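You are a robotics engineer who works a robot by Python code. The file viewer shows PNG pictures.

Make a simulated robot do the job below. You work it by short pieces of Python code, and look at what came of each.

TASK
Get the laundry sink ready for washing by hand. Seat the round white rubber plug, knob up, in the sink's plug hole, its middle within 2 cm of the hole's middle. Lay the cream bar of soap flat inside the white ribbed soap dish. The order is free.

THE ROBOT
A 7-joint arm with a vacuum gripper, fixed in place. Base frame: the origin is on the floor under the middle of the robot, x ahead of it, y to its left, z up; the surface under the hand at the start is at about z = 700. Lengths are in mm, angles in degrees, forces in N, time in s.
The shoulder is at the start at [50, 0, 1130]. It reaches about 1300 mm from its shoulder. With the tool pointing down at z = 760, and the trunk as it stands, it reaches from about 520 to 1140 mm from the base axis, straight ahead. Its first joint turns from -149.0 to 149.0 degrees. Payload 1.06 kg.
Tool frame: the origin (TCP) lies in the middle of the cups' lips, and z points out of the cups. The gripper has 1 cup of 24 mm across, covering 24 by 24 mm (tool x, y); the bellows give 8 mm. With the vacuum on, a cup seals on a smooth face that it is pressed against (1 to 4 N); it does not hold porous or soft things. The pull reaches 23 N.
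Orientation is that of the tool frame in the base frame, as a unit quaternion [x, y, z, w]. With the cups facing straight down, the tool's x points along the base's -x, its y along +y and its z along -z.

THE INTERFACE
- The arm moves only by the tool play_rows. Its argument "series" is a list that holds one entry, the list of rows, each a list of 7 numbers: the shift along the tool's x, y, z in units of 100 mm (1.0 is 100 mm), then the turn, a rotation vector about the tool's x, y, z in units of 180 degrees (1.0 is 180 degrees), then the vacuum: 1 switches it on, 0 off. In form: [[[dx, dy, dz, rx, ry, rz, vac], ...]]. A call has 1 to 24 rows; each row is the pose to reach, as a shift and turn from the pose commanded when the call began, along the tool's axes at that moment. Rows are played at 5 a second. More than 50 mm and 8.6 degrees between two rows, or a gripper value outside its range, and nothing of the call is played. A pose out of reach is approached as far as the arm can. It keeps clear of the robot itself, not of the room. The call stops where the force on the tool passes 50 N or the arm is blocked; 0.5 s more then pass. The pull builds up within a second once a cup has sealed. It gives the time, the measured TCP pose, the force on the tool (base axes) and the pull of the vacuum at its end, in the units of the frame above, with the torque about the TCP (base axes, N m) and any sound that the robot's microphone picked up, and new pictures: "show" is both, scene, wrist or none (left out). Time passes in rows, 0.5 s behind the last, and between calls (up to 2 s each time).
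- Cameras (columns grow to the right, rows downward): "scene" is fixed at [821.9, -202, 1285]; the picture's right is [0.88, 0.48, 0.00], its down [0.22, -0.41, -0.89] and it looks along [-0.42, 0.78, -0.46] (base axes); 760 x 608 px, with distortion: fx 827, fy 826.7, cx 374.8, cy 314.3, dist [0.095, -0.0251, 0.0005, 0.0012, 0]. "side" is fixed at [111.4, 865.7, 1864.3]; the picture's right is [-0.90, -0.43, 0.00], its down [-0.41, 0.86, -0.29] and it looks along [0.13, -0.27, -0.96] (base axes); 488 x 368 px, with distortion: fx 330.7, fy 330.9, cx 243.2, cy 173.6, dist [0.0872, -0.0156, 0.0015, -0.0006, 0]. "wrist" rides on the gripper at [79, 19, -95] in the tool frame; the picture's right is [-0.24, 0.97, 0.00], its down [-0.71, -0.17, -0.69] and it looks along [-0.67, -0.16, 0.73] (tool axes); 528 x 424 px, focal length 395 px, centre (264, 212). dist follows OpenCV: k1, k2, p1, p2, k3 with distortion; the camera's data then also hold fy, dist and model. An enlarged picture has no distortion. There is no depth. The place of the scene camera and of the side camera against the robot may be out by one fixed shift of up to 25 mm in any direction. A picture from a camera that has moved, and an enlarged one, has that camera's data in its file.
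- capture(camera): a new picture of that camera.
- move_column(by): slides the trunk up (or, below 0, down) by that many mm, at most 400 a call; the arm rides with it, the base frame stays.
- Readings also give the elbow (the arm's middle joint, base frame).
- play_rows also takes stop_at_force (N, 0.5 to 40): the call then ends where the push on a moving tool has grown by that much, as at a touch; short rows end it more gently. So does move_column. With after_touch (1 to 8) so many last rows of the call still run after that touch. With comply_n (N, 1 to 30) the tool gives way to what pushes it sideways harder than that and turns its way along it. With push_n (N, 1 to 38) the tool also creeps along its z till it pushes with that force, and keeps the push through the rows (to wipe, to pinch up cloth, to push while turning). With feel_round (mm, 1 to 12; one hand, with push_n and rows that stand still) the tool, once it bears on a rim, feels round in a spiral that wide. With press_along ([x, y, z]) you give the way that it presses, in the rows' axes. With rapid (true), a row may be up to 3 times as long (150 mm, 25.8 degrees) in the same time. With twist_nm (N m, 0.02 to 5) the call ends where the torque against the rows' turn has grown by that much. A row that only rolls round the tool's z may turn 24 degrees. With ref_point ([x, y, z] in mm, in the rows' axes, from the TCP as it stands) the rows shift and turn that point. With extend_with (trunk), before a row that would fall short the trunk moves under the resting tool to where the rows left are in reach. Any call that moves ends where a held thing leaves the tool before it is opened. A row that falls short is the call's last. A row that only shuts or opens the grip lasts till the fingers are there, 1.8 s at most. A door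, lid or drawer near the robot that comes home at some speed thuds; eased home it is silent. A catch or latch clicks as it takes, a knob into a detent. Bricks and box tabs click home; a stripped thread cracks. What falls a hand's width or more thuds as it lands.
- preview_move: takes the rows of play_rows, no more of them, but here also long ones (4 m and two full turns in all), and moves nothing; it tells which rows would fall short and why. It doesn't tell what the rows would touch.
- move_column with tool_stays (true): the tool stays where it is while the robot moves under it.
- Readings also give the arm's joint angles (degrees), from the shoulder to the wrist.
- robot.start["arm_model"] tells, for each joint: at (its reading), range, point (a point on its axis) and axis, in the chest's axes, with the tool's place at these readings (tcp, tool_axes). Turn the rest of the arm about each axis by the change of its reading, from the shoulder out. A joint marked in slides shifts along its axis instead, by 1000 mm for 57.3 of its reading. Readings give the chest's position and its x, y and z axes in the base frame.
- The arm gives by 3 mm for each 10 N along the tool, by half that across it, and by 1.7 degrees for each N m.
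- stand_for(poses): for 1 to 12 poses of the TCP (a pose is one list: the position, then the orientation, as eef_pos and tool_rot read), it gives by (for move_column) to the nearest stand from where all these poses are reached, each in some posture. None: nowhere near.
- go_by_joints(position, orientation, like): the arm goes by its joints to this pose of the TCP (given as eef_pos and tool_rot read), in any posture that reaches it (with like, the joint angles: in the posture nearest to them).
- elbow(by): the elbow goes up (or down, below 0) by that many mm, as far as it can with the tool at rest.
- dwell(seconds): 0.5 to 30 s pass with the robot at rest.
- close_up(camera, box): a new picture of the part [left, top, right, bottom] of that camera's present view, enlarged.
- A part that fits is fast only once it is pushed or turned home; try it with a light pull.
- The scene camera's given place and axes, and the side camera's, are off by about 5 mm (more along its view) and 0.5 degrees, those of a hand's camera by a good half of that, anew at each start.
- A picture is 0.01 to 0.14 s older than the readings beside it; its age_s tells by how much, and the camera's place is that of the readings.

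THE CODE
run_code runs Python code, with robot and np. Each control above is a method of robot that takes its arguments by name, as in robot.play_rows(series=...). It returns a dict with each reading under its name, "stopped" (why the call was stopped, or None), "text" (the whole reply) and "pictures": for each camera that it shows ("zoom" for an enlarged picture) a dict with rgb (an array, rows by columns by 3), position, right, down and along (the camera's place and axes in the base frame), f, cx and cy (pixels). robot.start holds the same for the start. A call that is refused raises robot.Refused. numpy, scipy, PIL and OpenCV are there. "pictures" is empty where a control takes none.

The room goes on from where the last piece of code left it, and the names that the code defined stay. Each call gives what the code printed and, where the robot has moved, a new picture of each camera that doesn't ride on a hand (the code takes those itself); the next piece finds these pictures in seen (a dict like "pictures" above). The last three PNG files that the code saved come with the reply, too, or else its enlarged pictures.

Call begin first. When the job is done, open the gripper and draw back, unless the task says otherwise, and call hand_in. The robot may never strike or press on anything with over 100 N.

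Request:
begin()

```text
The code runs in /workdir/runs/start0.
t: 0.0
eef_pos: [533.9, 418.7, 1118.8]
tool_rot: [0.0, 1.0, 0.0, 0.0]
wrist_force: [1.1, 0.2, -0.5]
moment: [-0.01, 0.0, 0.01]
pull: 0.0
joint angles: [-40.9, 105.9, 7.9, 2.6, 0.0, -105.9, 40.9]
elbow: [461.1, 355.5, 1283.1]
trunk travel left (down, up): [-625.0, 85.0]
chest position: [-1.0, 0.3, 1129.8]
chest axes: [[1.0, 0.0, 0.0], [0.0, 1.0, -0.0001], [0.0, 0.0001, 1.0]]
at 0 s; pictures: scene, side
```

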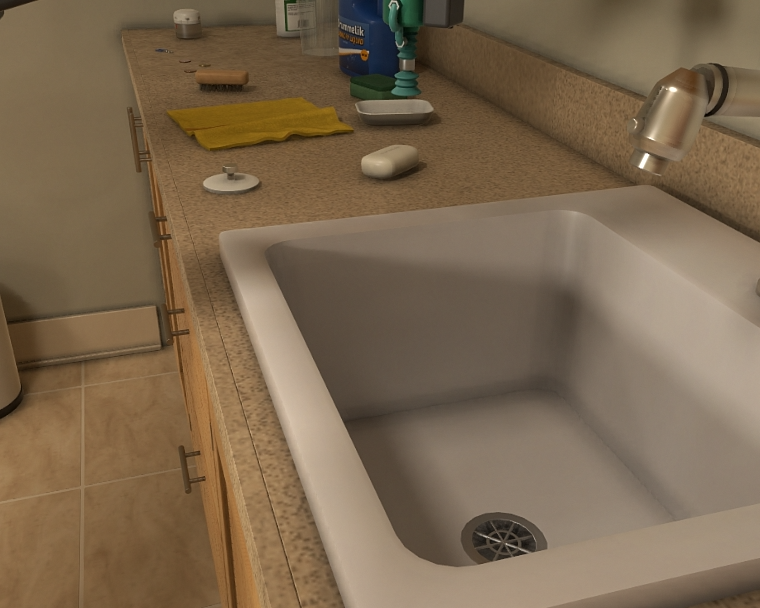

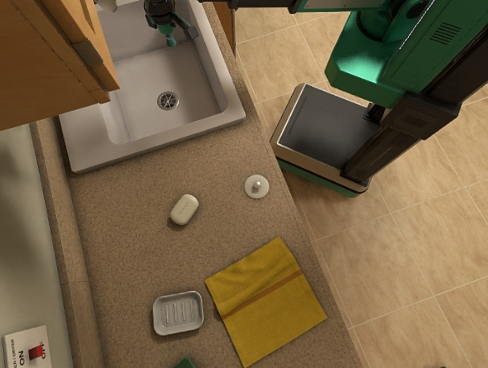

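```python
import json
s=robot.start
for k,v in s.items():
    if k!='pictures': print(k, v)
for c,p in s['pictures'].items():
    print(c,{k:v for k,v in p.items() if k!='rgb'})
from PIL import Image
w=robot.capture(camera='wrist')
p=w['pictures']['wrist']
print({k:v for k,v in p.items() if k!='rgb'})
Image.fromarray(p['rgb']).save('w0.png')
z=robot.close_up(camera='scene',box=[180,130,300,226]); Image.fromarray(z['pictures']['zoom']['rgb']).save('z1.png')
z=robot.close_up(camera='scene',box=[440,486,570,590]); Image.fromarray(z['pictures']['zoom']['rgb']).save('z2.png')
print({k:v for k,v in z['pictures']['zoom'].items() if k!='rgb'})
```

```text
stopped None
text t: 0.0
eef_pos: [533.9, 418.7, 1118.8]
tool_rot: [0.0, 1.0, 0.0, 0.0]
wrist_force: [1.1, 0.2, -0.5]
moment: [-0.01, 0.0, 0.01]
pull: 0.0
joint angles: [-40.9, 105.9, 7.9, 2.6, 0.0, -105.9, 40.9]
elbow: [461.1, 355.5, 1283.1]
trunk travel left (down, up): [-625.0, 85.0]
chest position: [-1.0, 0.3, 1129.8]
chest axes: [[1.0, 0.0, 0.0], [0.0, 1.0, -0.0001], [0.0, 0.0001, 1.0]]
t 0.0
eef_pos [533.9, 418.7, 1118.8]
tool_rot [0.0, 1.0, 0.0, 0.0]
wrist_force [1.1, 0.2, -0.5]
moment [-0.01, 0.0, 0.01]
pull 0.0
joint angles [-40.9, 105.9, 7.9, 2.6, 0.0, -105.9, 40.9]
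elbow [461.1, 355.5, 1283.1]
trunk travel left (down, up) [-625.0, 85.0]
chest position [-1.0, 0.3, 1129.8]
chest axes [[1.0, 0.0, 0.0], [0.0, 1.0, -0.0001], [0.0, 0.0001, 1.0]]
arm_model {'at': [-40.91, 105.86, 7.95, 2.65, 0.0, -105.86, 40.9], 'range': [[-147.0, 147.0], [38.0, 138.0], [0.0, 18.0], [0.0, 18.0], [-164.0, 164.0], [-115.0, 115.0], [-172.0, 172.0]], 'point': [[50.0, -0.1, -129.9], [50.0, -0.1, 0.1], [412.6, 314.0, 136.4], [460.7, 355.7, 154.5], [460.7, 355.7, 154.5], [533.4, 418.7, 181.8], [533.4, 418.7, 116.8]], 'axis': [[0.0, 0.0001, -1.0], [0.6548, -0.7558, -0.0001], [0.727, 0.6299, 0.2733], [0.727, 0.6299, 0.2733], [0.727, 0.6299, 0.2733], [0.6548, -0.7558, -0.0001], [0.0, 0.0001, -1.0]], 'slides': [False, False, True, True, False, False, False], 'tcp': [533.4, 418.7, -11.2], 'tool_axes': [[-1.0, 0.0, 0.0], [0.0, 1.0, 0.0001], [0.0, 0.0001, -1.0]]}
scene {'position': array([ 821.9, -202. , 1285. ]), 'right': array([0.8789, 0.4771, 0.    ]), 'down': array([ 0.2216, -0.4082, -0.8856]), 'along': array([-0.4225,  0.7783, -0.4645]), 'f': 827.0, 'cx': 374.8, 'cy': 314.3, 'fy': 826.7, 'dist': array([ 0.095 , -0.0251,  0.0005,  0.0012,  0.    ]), 'model': 'radial', 'age_s': 0.068}
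wrist {'position': array([ 453.8,  439.2, 1213.8]), 'right': array([2.354e-01, 9.719e-01, 1.000e-04]), 'down': array([ 0.7086, -0.1717,  0.6844]), 'along': array([ 0.6652, -0.161 , -0.7292]), 'f': 395.2, 'cx': 264.0, 'cy': 212.0, 'age_s': 0.031}
side {'position': array([ 111.4,  865.7, 1864.3]), 'right': array([-0.9039, -0.4277,  0.    ]), 'down': array([-0.4087,  0.8639, -0.2943]), 'along': array([ 0.1259, -0.2661, -0.9557]), 'f': 330.7, 'cx': 243.2, 'cy': 173.6, 'fy': 330.9, 'dist': array([ 0.0872, -0.0156,  0.0015, -0.0006,  0.    ]), 'model': 'radial', 'age_s': 0.058}
{'position': array([ 453.8,  439.2, 1213.8]), 'right': array([2.354e-01, 9.719e-01, 1.000e-04]), 'down': array([ 0.7086, -0.1717,  0.6844]), 'along': array([ 0.6652, -0.161 , -0.7292]), 'f': 395.2, 'cx': 264.0, 'cy': 212.0, 'age_s': 0.031}
{'position': array([ 821.9, -202. , 1285. ]), 'right': array([0.8789, 0.4771, 0.    ]), 'down': array([ 0.2216, -0.4082, -0.8856]), 'along': array([-0.4225,  0.7783, -0.4645]), 'f': 4875.1, 'cx': -379.4, 'cy': -1001.8, 'age_s': 0.068}
at 0 s; pictures: w0.png, z1.png, z2.png
```

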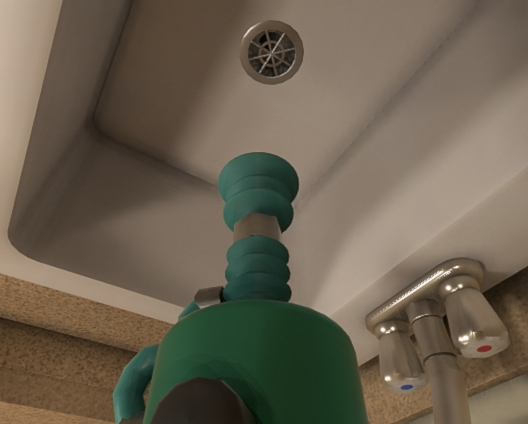

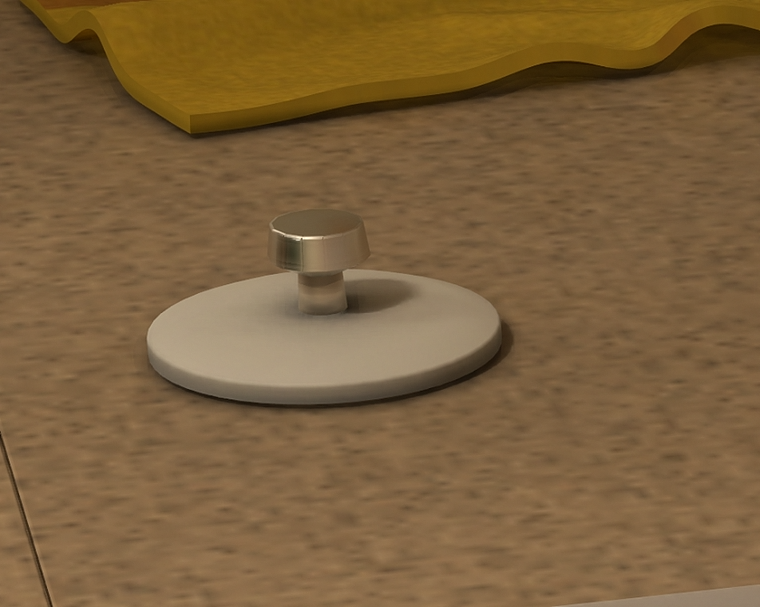

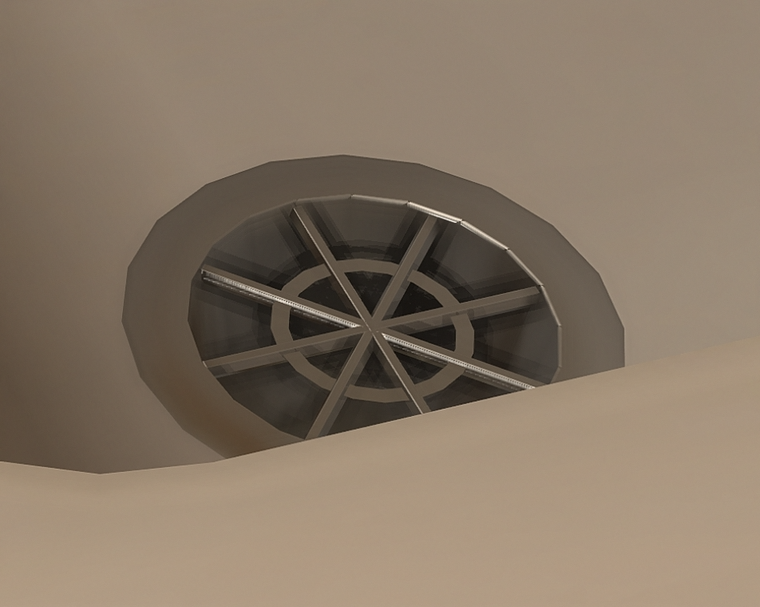

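```python
import cv2
from scipy.spatial.transform import Rotation as R
def ray(p,u,v):
    if 'dist' in p and p['dist'] is not None:
        K=np.array([[p['f'],0,p['cx']],[0,p.get('fy',p['f']),p['cy']],[0,0,1]])
        x,y=cv2.undistortPoints(np.array([[[u,v]]],float),K,np.array(p['dist'],float))[0,0]
    else:
        x,y=(u-p['cx'])/p['f'],(v-p['cy'])/p['f']
    d=np.array(p['along'])+x*np.array(p['right'])+y*np.array(p['down'])
    return np.array(p['position'],float),d/np.linalg.norm(d)
def tri(*rays):
    A=np.zeros((3,3));b=np.zeros(3)
    for o,d in rays:
        M=np.eye(3)-np.outer(d,d);A+=M;b+=M@o
    x=np.linalg.solve(A,b)
    return x,[round(float(np.linalg.norm(np.cross(x-o,d))),1) for o,d in rays]
def atz(r,z):
    o,d=r;return o+d*(z-o[2])/d[2]
def proj(p,X):
    X=np.atleast_2d(X)-np.array(p['position'])
    c=np.stack([X@np.array(p['right']),X@np.array(p['down']),X@np.array(p['along'])],1)
    if 'dist' in p and p['dist'] is not None:
        K=np.array([[p['f'],0,p['cx']],[0,p.get('fy',p['f']),p['cy']],[0,0,1]])
        return cv2.projectPoints(c,np.zeros(3),np.zeros(3),K,np.array(p['dist'],float))[0][:,0]
    return c[:,:2]/c[:,2:]*p['f']+[p['cx'],p['cy']]
def zoom(cam,box,name):
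    p=robot.close_up(camera=cam,box=[int(b) for b in box])['pictures']['zoom'];Image.fromarray(p['rgb']).save(name);return p
np.set_printoptions(suppress=True,precision=1)
P=s['pictures'];sc,sd,wr=P['scene'],P['side'],P['wrist']
print('plug',tri(ray(sc,231,183),ray(sd,257,187)))
print('soap',tri(ray(sc,390,158),ray(sd,184,209)))
print('dish',tri(ray(sc,394,108),ray(sd,178,313)))
print('drain',tri(ray(sc,504,541),ray(sd,168,101),ray(wr,271,52)),tri(ray(sc,504,541),ray(sd,168,101)),tri(ray(sc,504,541),ray(wr,271,52)))
print('cup',tri(ray(sc,405,93),ray(sd,171,43)))
print('sink corners',tri(ray(sc,220,233),ray(sd,246,119)),tri(ray(sc,651,185),ray(sd,73,170)))
za=zoom('scene',[340,80,460,190],'z1.png')
zb=zoom('side',[140,160,290,345],'z2.png')
zc=zoom('side',[60,0,260,150],'z3.png')
```

```text
plug (array([173.2, 621.1, 935.2]), [8.9, 8.9])
soap (array([327.8, 770.8, 953.1]), [9.5, 9.5])
dish (array([ 213.2, 1006.4,  956.3]), [10.6, 10.6])
drain (array([644.1, 402.2, 715. ]), [6.8, 7.2, 0.6]) (array([644.4, 401.9, 715.2]), [7.0, 7.0]) (array([640.8, 400.8, 714.1]), [3.2, 3.2])
cup (array([ 521.9,  418. , 1130.4]), [7.6, 7.6])
sink corners (array([292.1, 445.7, 951.1]), [8.0, 8.0]) (array([659.8, 806.4, 958.5]), [7.6, 7.6])
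at 0 s; pictures: z1.png, z2.png, z3.png
```

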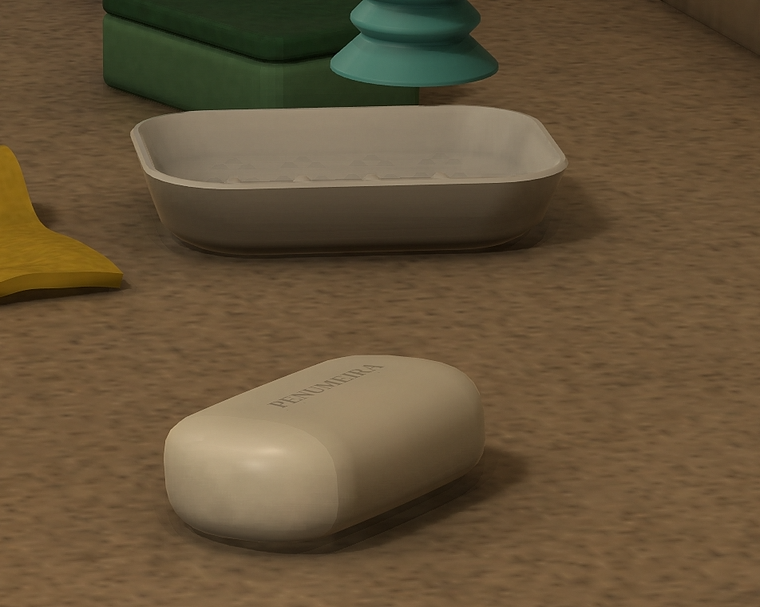

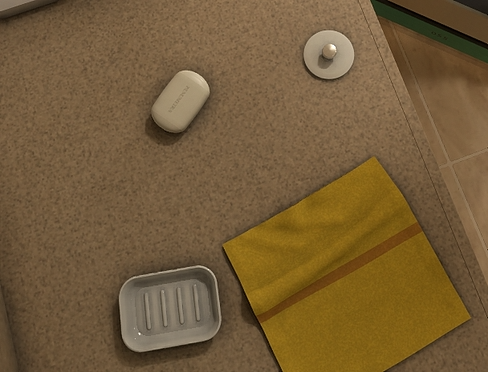

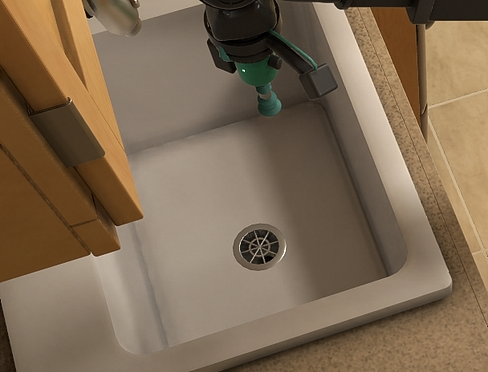

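```python
state={'r':s}
def cur():
    r=state['r'];return np.array(r['eef_pos'],float),R.from_quat(r['tool_rot'])
DOWN=R.from_quat([0,1,0,0])
def yaw(a): return R.from_euler('z',a,degrees=True)*DOWN
def rows_to(pos,rot=None,vac=0,step=30,astep=6,n=None,start=None):
    p0,r0=start or cur()
    rot=r0 if rot is None else rot
    d=r0.inv().apply(np.array(pos,float)-p0); rv=(r0.inv()*rot).as_rotvec(degrees=True)
    if n is None: n=max(1,int(np.ceil(np.linalg.norm(d)/step)),int(np.ceil(np.linalg.norm(rv)/astep)))
    return [[*(d*(i+1)/n/100),*(rv*(i+1)/n/180),vac] for i in range(n)]
def show(r):
    print({k:r.get(k) for k in ['t','eef_pos','tool_rot','wrist_force','moment','pull','joint angles','stopped']}, 'chest z',r.get('chest position',[0,0,0])[2], [ (k,r[k]) for k in r if 'sound' in k])
def play(rows,quiet=False,**kw):
    r=robot.play_rows(series=[[[float(x) for x in row] for row in rows]],**kw);state['r']=r
    if not quiet: show(r)
    return r
def goto(pos,rot=None,vac=0,step=30,astep=6,**kw):
    rot=cur()[1] if rot is None else rot
    while True:
        rows=rows_to(pos,rot,vac,step,astep)
        last=len(rows)<=24
        r=play(rows[:24],**kw)
        if last or r['stopped']: return r
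def wrist(name):
    p=robot.capture(camera='wrist')['pictures']['wrist'];Image.fromarray(p['rgb']).save(name);return p
print('spout',tri(ray(sc,648,165),ray(zc,125,25)))
zcup=zoom('scene',[375,60,435,108],'z1.png')
zcup2=zoom('side',[150,20,200,58],'z2.png')
print(proj(zcup,[533.9,418.7,1118.8]),proj(zcup2,[533.9,418.7,1118.8]))
rows=rows_to([140,625,1090],DOWN)
print(robot.preview_move(series=[[[float(x) for x in r] for r in rows]])['text'])
r=goto([140,625,1090],DOWN)
w1=wrist('w1.png')
```

```text
spout (array([ 727.4,  383.3, 1111.8]), [8.7, 8.7])
[[662.6 590.5]] [[202.2 240.5]]
every row is in reach
{'t': 3.5, 'eef_pos': [138.9, 625.8, 1090.5], 'tool_rot': [0.0, 1.0, 0.0, 0.001], 'wrist_force': [0.4, 1.5, 0.7], 'moment': [0.0, 0.01, -0.04], 'pull': 0.0, 'joint angles': [-81.9, 103.7, 7.2, 2.5, -0.1, -103.7, 81.9], 'stopped': None} chest z 1129.8 []
at 4 s; pictures: scene, side, z1.png, z2.png, w1.png
```

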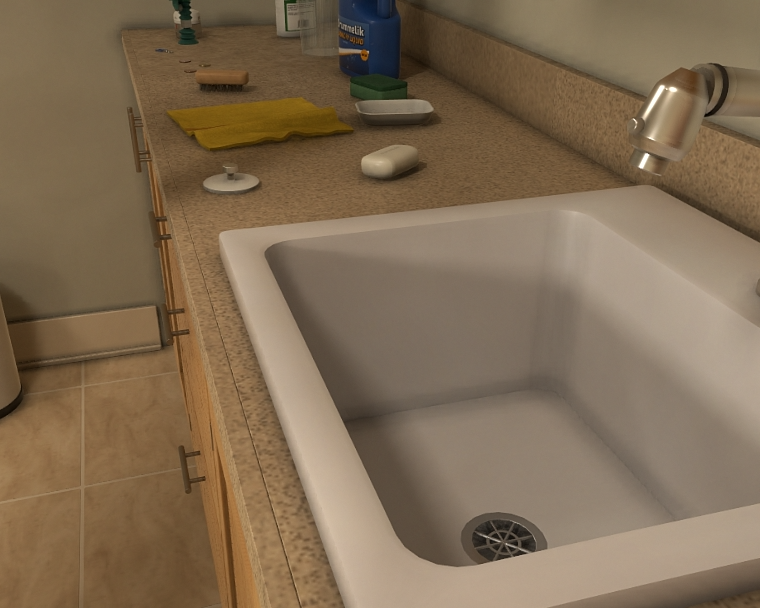

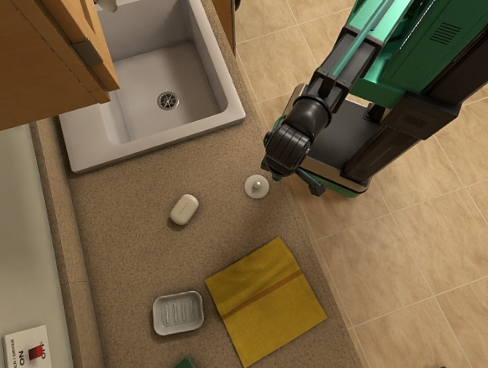

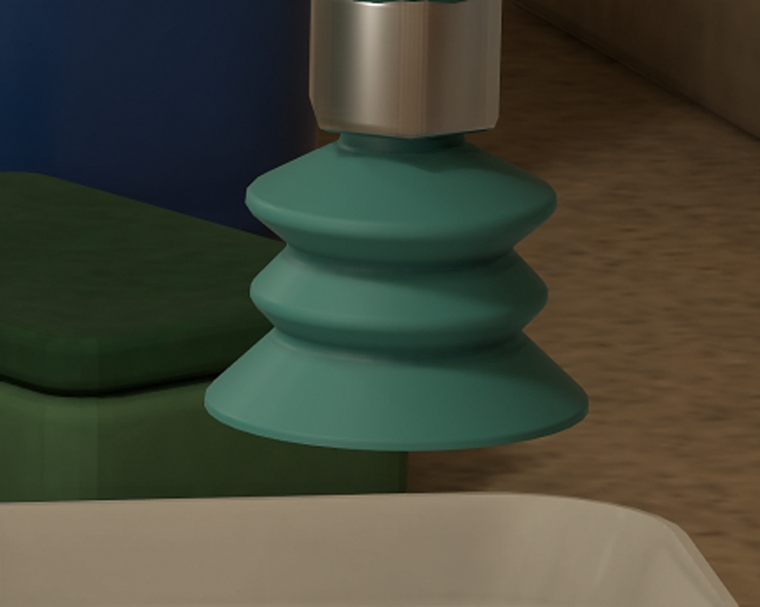

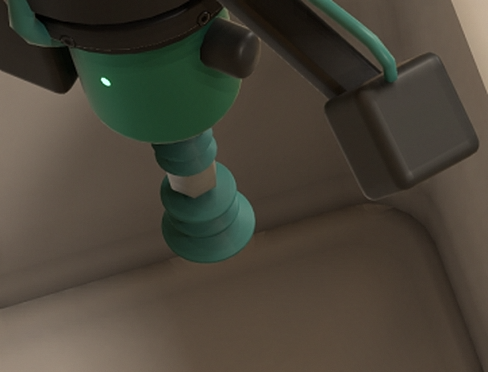

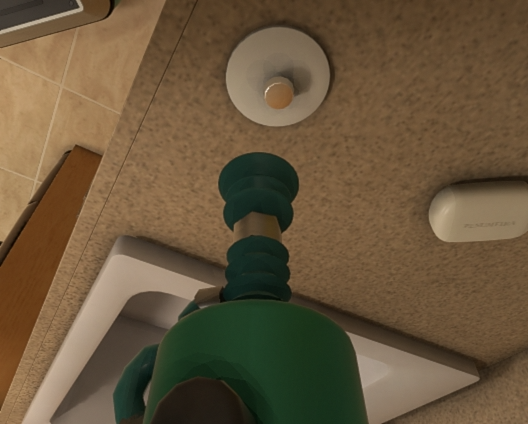

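```python
views={}
def wz(X,half,name):
    p=robot.capture(camera='wrist')['pictures']['wrist']
    u,v=proj(p,X)[0]
    hh=half*424/528
    u=min(max(u,half),528-half);v=min(max(v,hh),424-hh)
    z=zoom('wrist',[u-half,v-hh,u+half,v+hh],name);views[name]=z;return z
PL=np.array([178,622,935.])
z=wz(PL,75,'p0.png')
r=goto([178,590,1040],yaw(90))
z=wz(PL,95,'p1.png')
r=goto([205,600,1040],yaw(140))
z=wz(PL,95,'p2.png')
```

```text
{'t': 7.2, 'eef_pos': [178.1, 590.1, 1039.2], 'tool_rot': [0.707, -0.707, -0.001, 0.002], 'wrist_force': [0.0, 0.0, -0.2], 'moment': [0.0, 0.02, 0.0], 'pull': 0.0, 'joint angles': [-77.7, 99.6, 6.0, 1.6, 0.1, -99.7, -12.3], 'stopped': None} chest z 1129.8 []
{'t': 9.5, 'eef_pos': [205.2, 597.4, 1038.2], 'tool_rot': [0.94, -0.341, 0.001, 0.0], 'wrist_force': [-0.1, 0.4, -0.4], 'moment': [0.02, -0.01, 0.03], 'pull': 0.0, 'joint angles': [-75.5, 99.4, 6.3, 2.1, -0.1, -99.4, -64.7], 'stopped': None} chest z 1129.8 []
at 9 s; pictures: scene, side, p0.png, p1.png, p2.png
```

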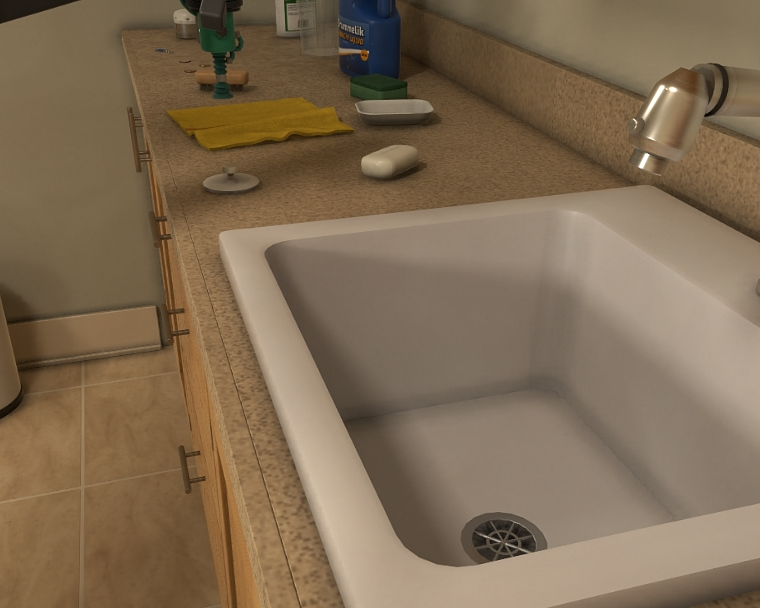

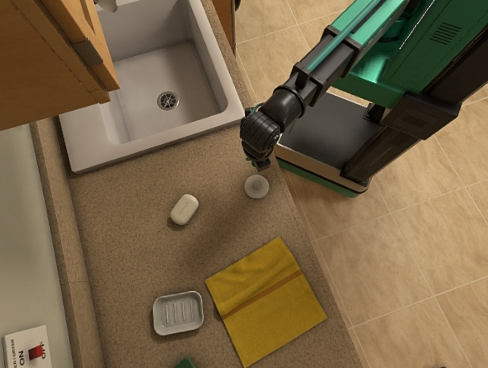

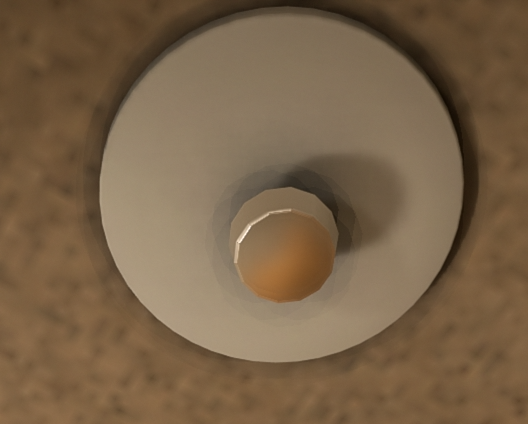

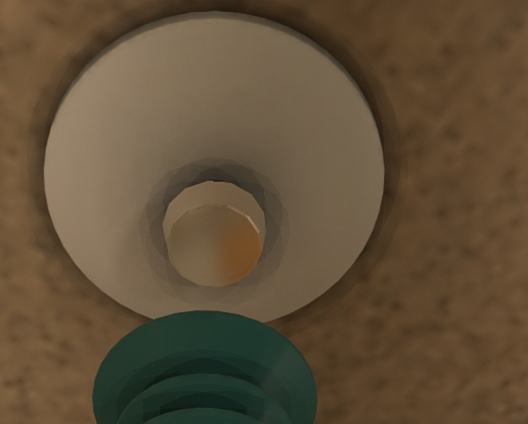

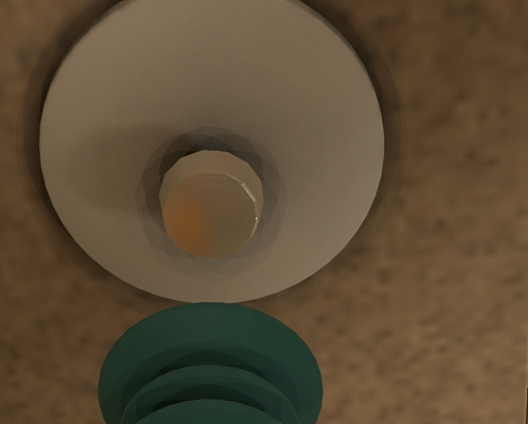

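```python
k,e=tri(ray(views['p0.png'],286,256),ray(views['p1.png'],214,246),ray(views['p2.png'],211,215));print('knob top',k,e)
for n,(a,b) in {'p0.png':((235,256),(337,256)),'p1.png':((167,246),(262,246))}.items():
    print(np.linalg.norm(atz(ray(views[n],*a),k[2])-atz(ray(views[n],*b),k[2])))
from scipy.optimize import least_squares
def circfit(obs,x0):
    def f(x):
        out=[]
        for p,pts in obs:
            for u,v in pts:
                q=atz(ray(p,u,v),x[2]);out.append(np.hypot(q[0]-x[0],q[1]-x[1])-x[3])
        return out
    r=least_squares(f,x0);return r.x,np.abs(r.fun).max()
print(circfit([(views['p0.png'],[(99,190),(463,185),(280,362),(283,13)]),(views['p1.png'],[(44,172),(384,172),(214,16),(160,317)]),(views['p2.png'],[(40,146),(384,146),(211,302)])],[178,622,930,37]))
zc=zoom('wrist',[200,135,320,231],'z1.png')
p0,r0=cur()
th=np.linspace(0,2*np.pi,73)
ring=p0+r0.apply(np.stack([12*np.cos(th),12*np.sin(th),0*th],1))
uv=proj(zc,ring);print(uv.min(0),uv.max(0))
im=zc['rgb'].copy()
for u,v in uv: cv2.circle(im,(int(u),int(v)),1,(255,0,0),-1)
Image.fromarray(im).save('z1.png')
z=zoom('scene',[195,155,267,212],'z2.png')
```

```text
knob top [188.  625.5 938.1] [2.4, 1.8, 1.8]
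19.601736563443062
19.454559268156004
(array([188.1, 625.2, 914.1,  37.5]), np.float64(2.1568551107785225))
[125.6  93. ] [460.6 351.8]
at 9 s; pictures: z1.png, z2.png
```

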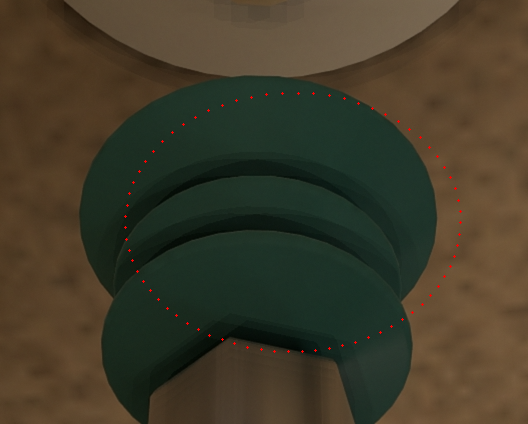

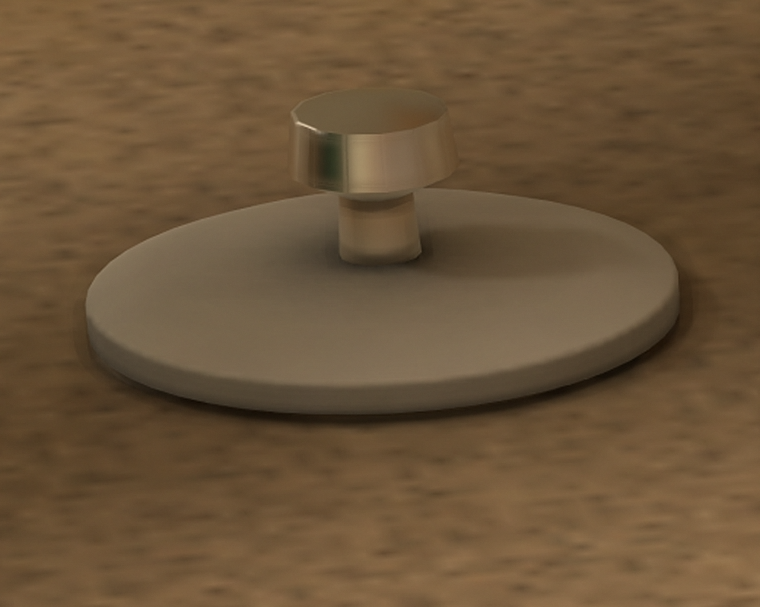

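```python
def fix(p,a=2.5,b=0.6):
    q=dict(p);q['position']=np.array(p['position'])+a*np.array(p['right'])+b*np.array(p['down']);return q
for a in (1.5,2,2.5,3):
    V={n:fix(views[n],a) for n in views}
    k,e=tri(ray(V['p0.png'],286,256),ray(V['p1.png'],214,246),ray(V['p2.png'],211,215));print(a,'knob top',k,e)
    print(circfit([(V['p0.png'],[(99,190),(463,185),(280,362),(283,13)]),(V['p1.png'],[(44,172),(384,172),(214,16),(160,317)]),(V['p2.png'],[(40,146),(384,146),(211,302)])],[178,622,930,37]))
print('soap from side',atz(ray(sd,184,209),935),'dish',atz(ray(sd,178,313),930),'plug',atz(ray(sd,257,187),916))
for z in (1350,1400,1450,1500): print('cab',atz(ray(sd,108,100),z))
print('wall line',atz(ray(sd,30,125),1010),atz(ray(sd,75,365),1010))
SO=np.array([343,778,935.])
r=goto([343,740,1060],yaw(90))
z=wz(SO,120,'s0.png')
r=goto([305,780,1060],yaw(13))
z=wz(SO,120,'s1.png')
```

```text
1.5 knob top [187.1 625.8 939.2] [0.9, 1.2, 0.8]
(array([187.2, 625.5, 915.7,  37.2]), np.float64(1.2584089812028623))
2 knob top [186.8 626.  939.2] [0.5, 1.0, 0.6]
(array([186.9, 625.6, 915.8,  37.1]), np.float64(0.9625216361992415))
2.5 knob top [186.5 626.1 939.2] [0.5, 0.9, 0.8]
(array([186.5, 625.7, 915.9,  37.1]), np.float64(0.7620730943616749))
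3 knob top [186.2 626.2 939.2] [0.9, 0.7, 1.1]
(array([186.2, 625.8, 916. ,  37. ]), np.float64(0.9830000116703346))
soap from side [340.6 773.5 935. ] dish [ 225.7 1016.2  930. ] plug [181.6 621.7 916. ]
cab [ 445.2  702.2 1350. ]
cab [ 412.8  718.1 1400. ]
cab [ 380.3  734.  1450. ]
cab [ 347.9  749.9 1500. ]
wall line [ 810.7  751.  1010. ] [ 370.9 1186.1 1010. ]
{'t': 11.7, 'eef_pos': [343.4, 740.5, 1062.1], 'tool_rot': [-0.705, 0.709, 0.002, -0.001], 'wrist_force': [0.2, 0.1, -0.1], 'moment': [-0.01, 0.0, -0.01], 'pull': 0.0, 'joint angles': [-68.3, 98.9, 11.4, 7.3, 0.1, -98.9, -21.4], 'stopped': None} chest z 1129.8 []
{'t': 14.7, 'eef_pos': [305.8, 781.1, 1059.1], 'tool_rot': [-0.113, 0.994, 0.001, 0.003], 'wrist_force': [0.6, 0.4, 0.0], 'moment': [0.01, 0.03, -0.01], 'pull': 0.0, 'joint angles': [-72.0, 98.5, 11.9, 8.1, -0.2, -98.1, 58.9], 'stopped': None} chest z 1129.8 []
at 15 s; pictures: scene, side, s0.png, s1.png
```

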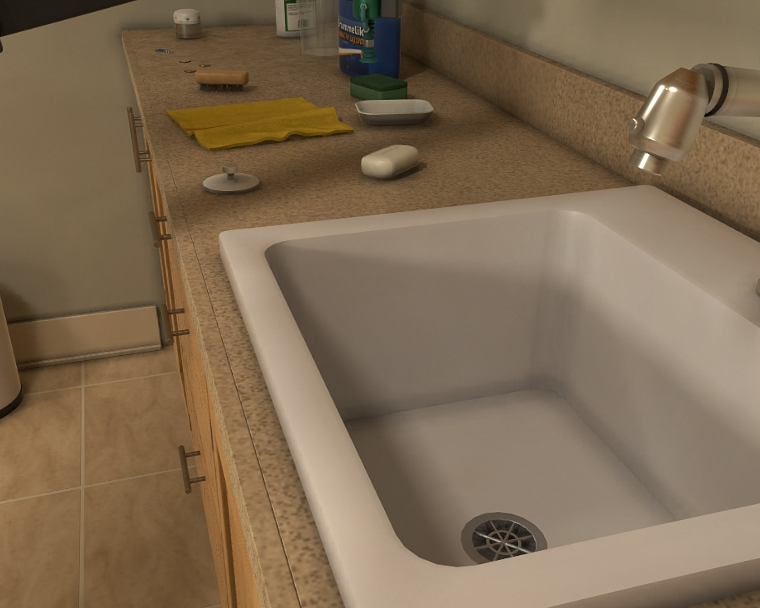

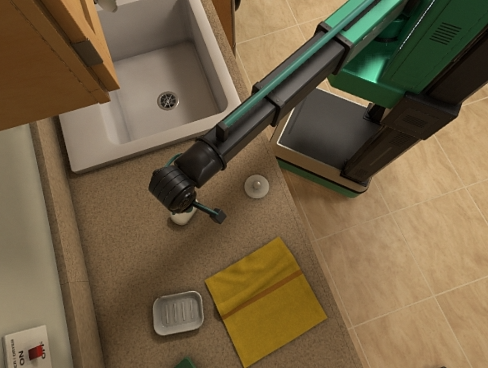

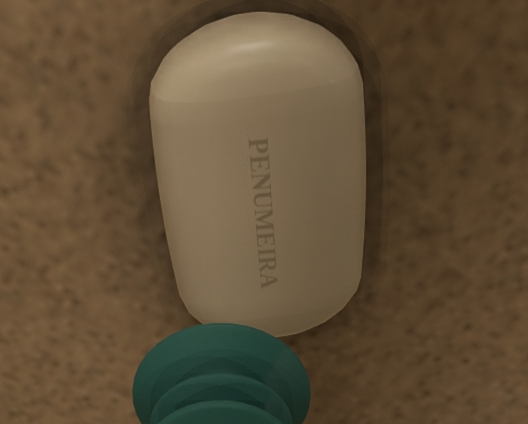

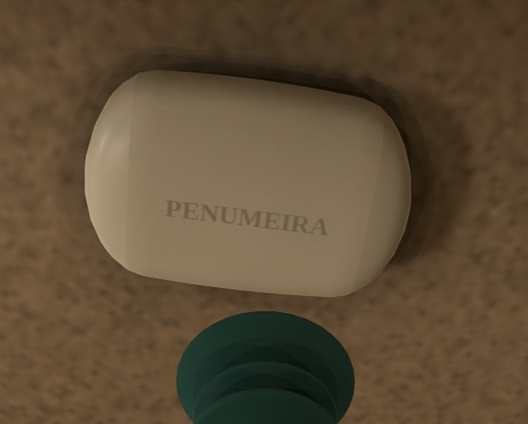

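```python
F=lambda n:fix(views[n],2.3)
a,e=tri(ray(F('s0.png'),258,139),ray(F('s1.png'),166,208));print(a,e)
b,e=tri(ray(F('s0.png'),268,289),ray(F('s1.png'),328,227));print(b,e)
print('mid',(a+b)/2,'ang',np.degrees(np.arctan2(*(b-a)[[1,0]])))
for z in (920,925,930):
    print(z,[atz(ray(F('s1.png'),*q),z) for q in [(85,172),(411,195)]],[atz(ray(F('s0.png'),*q),z) for q in [(155,170),(366,170),(175,275),(362,270)]])
DI=np.array([229,1020,925.])
r=goto([229,975,1060],yaw(103))
z=wz(DI,170,'d0.png')
r=goto([195,995,1060],yaw(45))
z=wz(DI,170,'d1.png')
```

```text
[337.7 754.5 943. ] [0.2, 0.2]
[344.3 798.  943.1] [0.6, 0.6]
mid [341.  776.2 943.1] ang 81.36546830061025
920 [array([338.4, 729.1, 920. ]), array([346.7, 823. , 920. ])] [array([370.3, 766.3, 920. ]), array([311.4, 780.8, 920. ]), array([374.6, 801.1, 920. ]), array([317.1, 813.4, 920. ])]
925 [array([335.9, 730.3, 925. ]), array([344.1, 822.2, 925. ])] [array([369.3, 764.1, 925. ]), array([311.6, 778.3, 925. ]), array([373.5, 798.1, 925. ]), array([317.2, 810.2, 925. ])]
930 [array([333.5, 731.5, 930. ]), array([341.5, 821.3, 930. ])] [array([368.3, 762. , 930. ]), array([311.9, 775.9, 930. ]), array([372.4, 795.2, 930. ]), array([317.3, 807. , 930. ])]
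{'t': 18.4, 'eef_pos': [226.4, 975.0, 1059.8], 'tool_rot': [0.783, -0.622, 0.0, 0.001], 'wrist_force': [-0.6, 0.5, -0.5], 'moment': [0.0, 0.02, -0.01], 'pull': 0.0, 'joint angles': [-79.7, 97.1, 16.6, 13.1, 0.0, -97.2, -23.5], 'stopped': None} chest z 1129.8 []
{'t': 20.8, 'eef_pos': [195.8, 995.6, 1060.2], 'tool_rot': [-0.384, 0.923, -0.002, -0.002], 'wrist_force': [0.8, -0.6, 0.2], 'moment': [-0.02, 0.02, -0.02], 'pull': 0.0, 'joint angles': [-81.6, 97.0, 17.0, 13.6, 0.0, -97.3, 36.4], 'stopped': None} chest z 1129.8 []
at 21 s; pictures: scene, side, d0.png, d1.png
```

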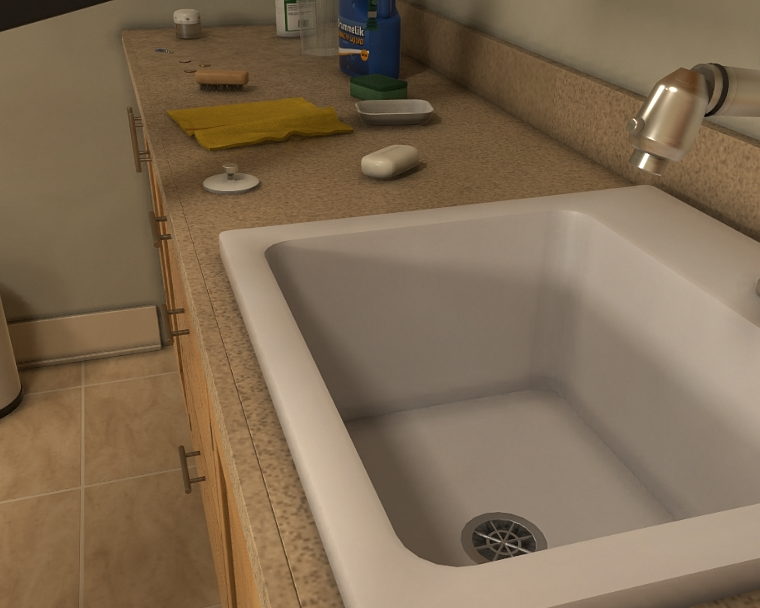

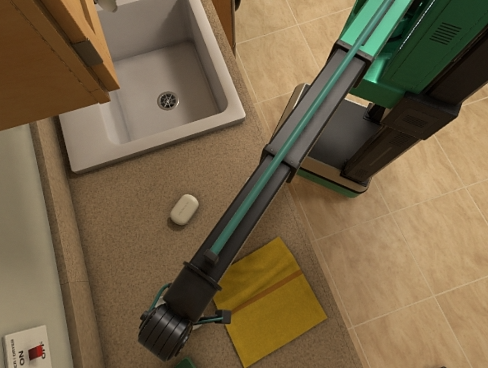

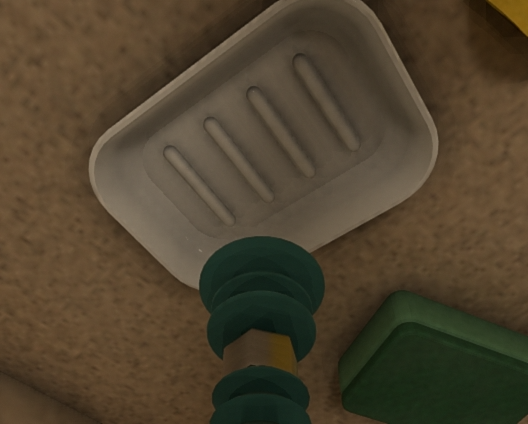

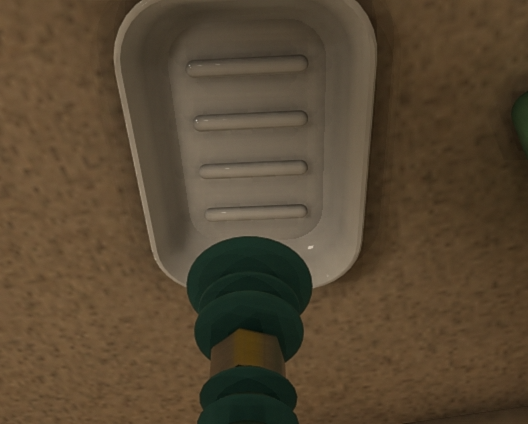

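```python
pts=[]
for q0,q1 in [((297,55),(187,68)),((357,150),(308,63)),((167,147),(206,215)),((232,223),(307,211))]:
    x,e=tri(ray(F('d0.png'),*q0),ray(F('d1.png'),*q1));print(x,e);pts.append(x)
pts=np.array(pts);DC=pts.mean(0);d=(pts[2]+pts[3]-pts[0]-pts[1]);print(DC,np.degrees(np.arctan2(d[1],d[0])))
d=(pts[1]+pts[3]-pts[0]-pts[2]);print(np.degrees(np.arctan2(d[1],d[0]))-90)
def ortho(p,c,z,ang=0,half=80,sc_=3):
    n=int(2*half*sc_);g=(np.arange(n)-n/2)/sc_
    X,Y=np.meshgrid(g,-g);ca,sa=np.cos(np.radians(ang)),np.sin(np.radians(ang))
    W=np.stack([c[0]+ca*X-sa*Y,c[1]+sa*X+ca*Y,X*0+z],-1).reshape(-1,3)
    uv=proj(p,W).reshape(n,n,2).astype(np.float32)
    im=cv2.remap(p['rgb'],uv[...,0],uv[...,1],cv2.INTER_LINEAR)
    im=np.clip(im*1.5,0,255).astype(np.uint8)
    for t in range(-int(half//10)*10,int(half)+1,10):
        i=int(n/2+t*sc_);L=6 if t else 16
        cv2.line(im,(i,n//2-L//2),(i,n//2+L//2),(255,0,0),1);cv2.line(im,(n//2-L//2,i),(n//2+L//2,i),(255,0,0),1)
    return im
ang=np.degrees(np.arctan2(d[1],d[0]))-90
Image.fromarray(np.hstack([ortho(F('d0.png'),DC,937,ang),ortho(F('d1.png'),DC,937,ang)])).save('o1.png')
Image.fromarray(np.hstack([ortho(F('s0.png'),[341,776.2],927,81.4),ortho(F('s1.png'),[341,776.2],927,81.4)])).save('o2.png')
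```

```text
[214.1 978.4 916.2] [0.0, 0.0]
[ 188.1 1016.2  917.7] [0.2, 0.2]
[ 267.7 1015.3  916.2] [0.1, 0.1]
[ 242.3 1053.3  915.6] [0.0, 0.0]
[ 228.  1015.8  916.4] 34.469025213631625
34.08803022968351
at 21 s; pictures: o1.png, o2.png
```

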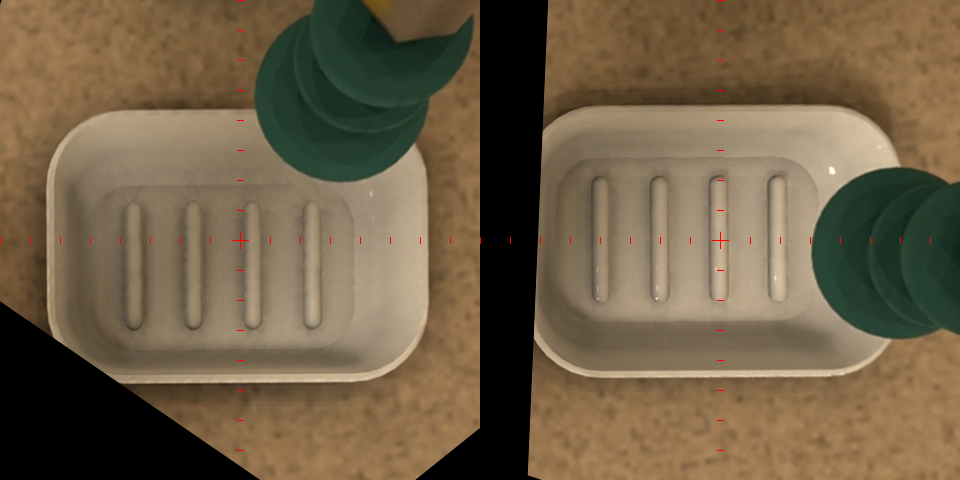

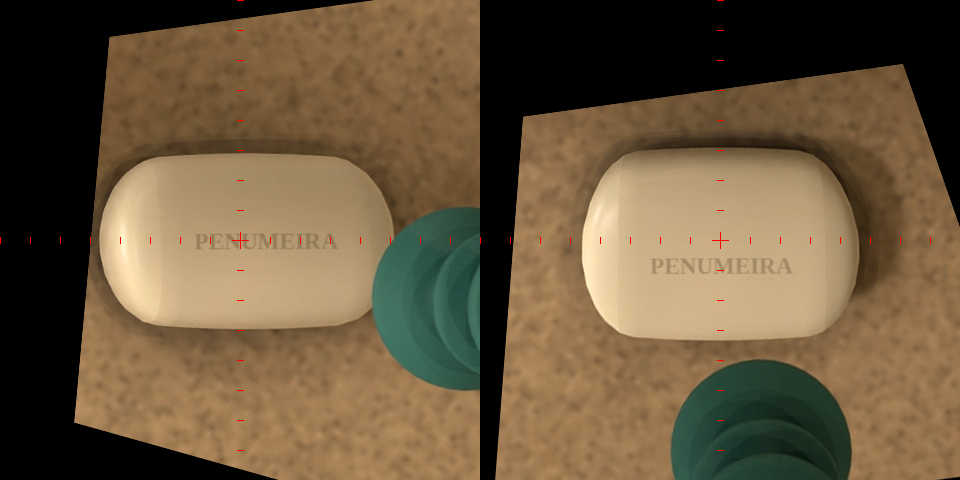

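```python
r=goto([341,776.2,1010],yaw(95))
r=goto([341,776.2,958],yaw(95),step=15)
r=goto([341,776.2,955],yaw(95),step=15)
p=wrist('w1.png')
z=zoom('scene',[345,110,435,190],'z1.png')
```

```text
{'t': 23.1, 'eef_pos': [342.5, 775.2, 1007.1], 'tool_rot': [0.739, -0.673, -0.002, -0.002], 'wrist_force': [0.4, -0.3, -0.2], 'moment': [-0.01, -0.04, 0.0], 'pull': 0.0, 'joint angles': [-69.3, 94.9, 11.6, 8.5, 0.2, -94.7, -26.0], 'stopped': None} chest z 1129.8 []
{'t': 24.3, 'eef_pos': [340.9, 776.4, 961.8], 'tool_rot': [0.735, -0.678, -0.001, -0.001], 'wrist_force': [-0.2, -0.9, -1.1], 'moment': [0.02, -0.02, 0.01], 'pull': 0.1, 'joint angles': [-69.5, 91.7, 11.5, 8.4, 0.1, -91.5, -25.2], 'stopped': None} chest z 1129.8 []
{'t': 24.9, 'eef_pos': [340.4, 777.4, 952.6], 'tool_rot': [0.738, -0.675, 0.004, 0.001], 'wrist_force': [-0.3, -0.2, -0.1], 'moment': [0.01, 0.0, 0.01], 'pull': 0.0, 'joint angles': [-69.6, 91.1, 11.6, 8.5, -0.3, -91.3, -25.6], 'stopped': None} chest z 1129.8 []
at 25 s; pictures: scene, side, w1.png, z1.png
```

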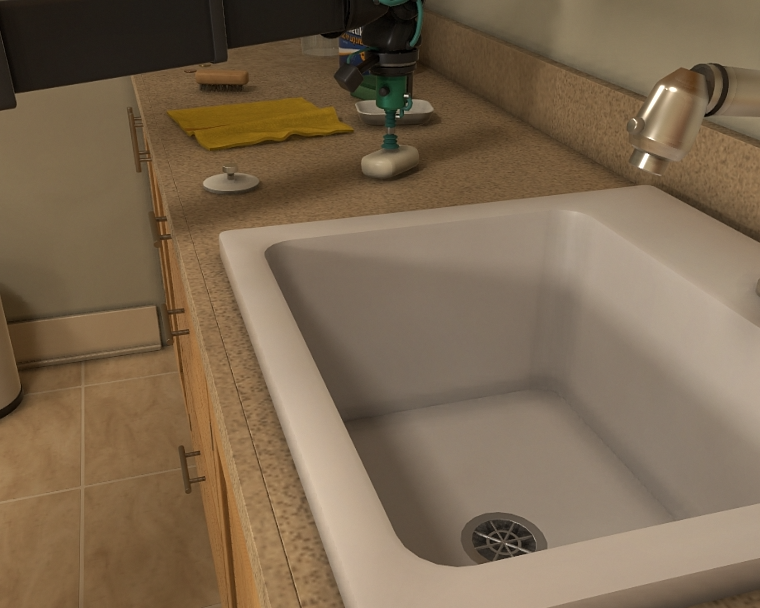

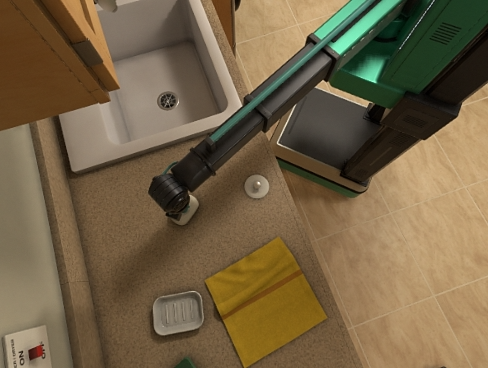

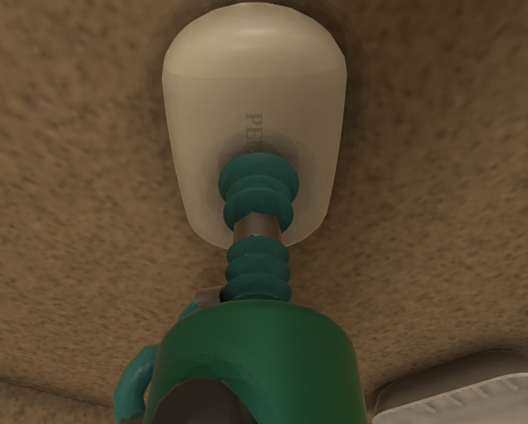

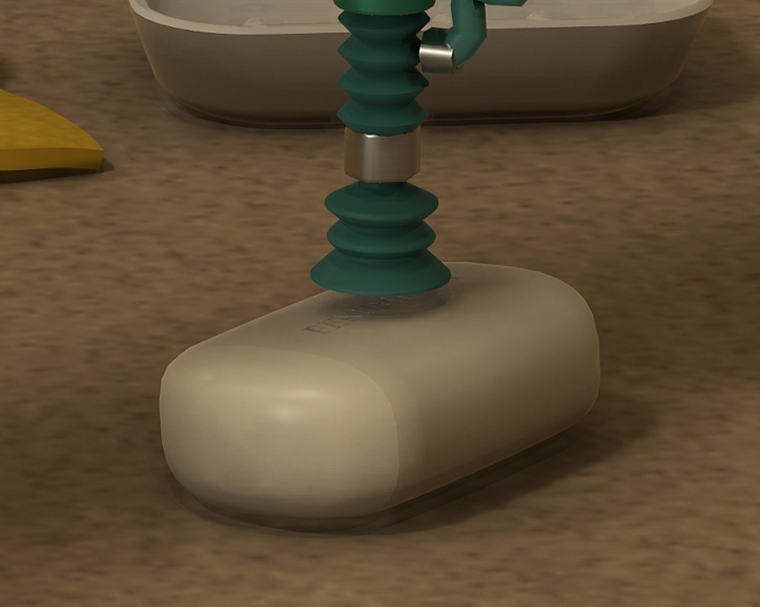

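```python
def settle(t=1.0):
    r=robot.dwell(seconds=t);state['r']=r;show(r);return r
settle()
r=play(rows_to([341,776.2,936],yaw(95),vac=1,step=2),stop_at_force=3)
print(r['text'])
settle(1.2)
```

```text
{'t': 25.9, 'eef_pos': [340.4, 777.5, 952.9], 'tool_rot': [0.738, -0.675, 0.004, 0.001], 'wrist_force': [-0.2, 0.4, -0.8], 'moment': [0.0, 0.01, -0.01], 'pull': 0.1, 'joint angles': [-69.6, 91.1, 11.6, 8.5, -0.3, -91.3, -25.6], 'stopped': None} chest z 1129.8 []
{'t': 27.5, 'eef_pos': [339.7, 775.8, 946.9], 'tool_rot': [0.738, -0.675, 0.003, 0.0], 'wrist_force': [0.3, -0.1, 0.1], 'moment': [0.04, -0.02, 0.03], 'pull': 22.9, 'joint angles': [-69.6, 90.7, 11.5, 8.4, -0.3, -90.8, -25.6], 'stopped': "stopped in row 6: the force on the tool changed by as much as was asked; the commanded pose now lies on the row's line, as far along as the tool got"} chest z 1129.8 []
t: 27.5
eef_pos: [339.7, 775.8, 946.9]
tool_rot: [0.738, -0.675, 0.003, 0.0]
wrist_force: [0.3, -0.1, 0.1]
moment: [0.04, -0.02, 0.03]
pull: 22.9
joint angles: [-69.6, 90.7, 11.5, 8.4, -0.3, -90.8, -25.6]
elbow: [305.2, 681.2, 1138.1]
joints allow a turn about the tool's z of: [190.0, -140.0]
trunk travel left (down, up): [-625.0, 85.0]
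chest position: [-1.1, 0.3, 1129.8]
chest axes: [[1.0, 0.0, 0.0001], [0.0, 1.0, -0.0001], [-0.0001, 0.0001, 1.0]]
stopped in row 6: the force on the tool changed by as much as was asked; the commanded pose now lies on the row's line, as far along as the tool got
{'t': 28.7, 'eef_pos': [339.7, 775.8, 946.8], 'tool_rot': [0.738, -0.675, 0.003, 0.0], 'wrist_force': [0.1, -0.6, -1.1], 'moment': [0.04, 0.01, 0.02], 'pull': 22.9, 'joint angles': [-69.6, 90.7, 11.5, 8.4, -0.3, -90.8, -25.6], 'stopped': None} chest z 1129.8 []
at 29 s; pictures: scene, side
```

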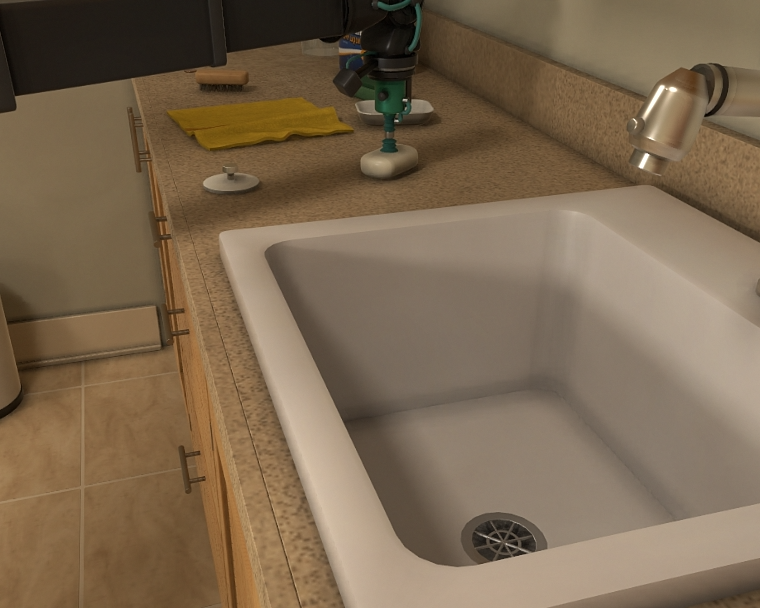

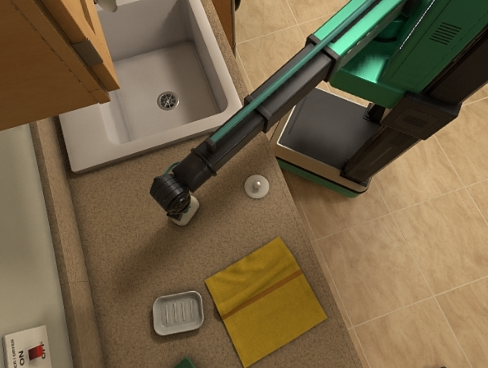

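```python
r=goto([339.7,775.8,1010],yaw(95),vac=1,step=10)
settle()
p=wrist('w1.png')
z=zoom('scene',[345,60,445,190],'z1.png')
```

```text
{'t': 30.5, 'eef_pos': [339.8, 776.1, 1011.5], 'tool_rot': [0.738, -0.674, -0.001, -0.001], 'wrist_force': [0.7, 0.2, -1.6], 'moment': [0.04, 0.03, 0.01], 'pull': 23.5, 'joint angles': [-69.4, 95.1, 11.6, 8.5, 0.1, -94.9, -25.7], 'stopped': None} chest z 1129.8 []
{'t': 31.5, 'eef_pos': [339.7, 776.0, 1011.4], 'tool_rot': [0.738, -0.674, -0.001, -0.001], 'wrist_force': [-0.6, -0.5, -1.0], 'moment': [0.0, 0.01, 0.0], 'pull': 22.7, 'joint angles': [-69.4, 95.1, 11.6, 8.5, 0.1, -94.9, -25.7], 'stopped': None} chest z 1129.8 []
at 31 s; pictures: scene, side, w1.png, z1.png
```

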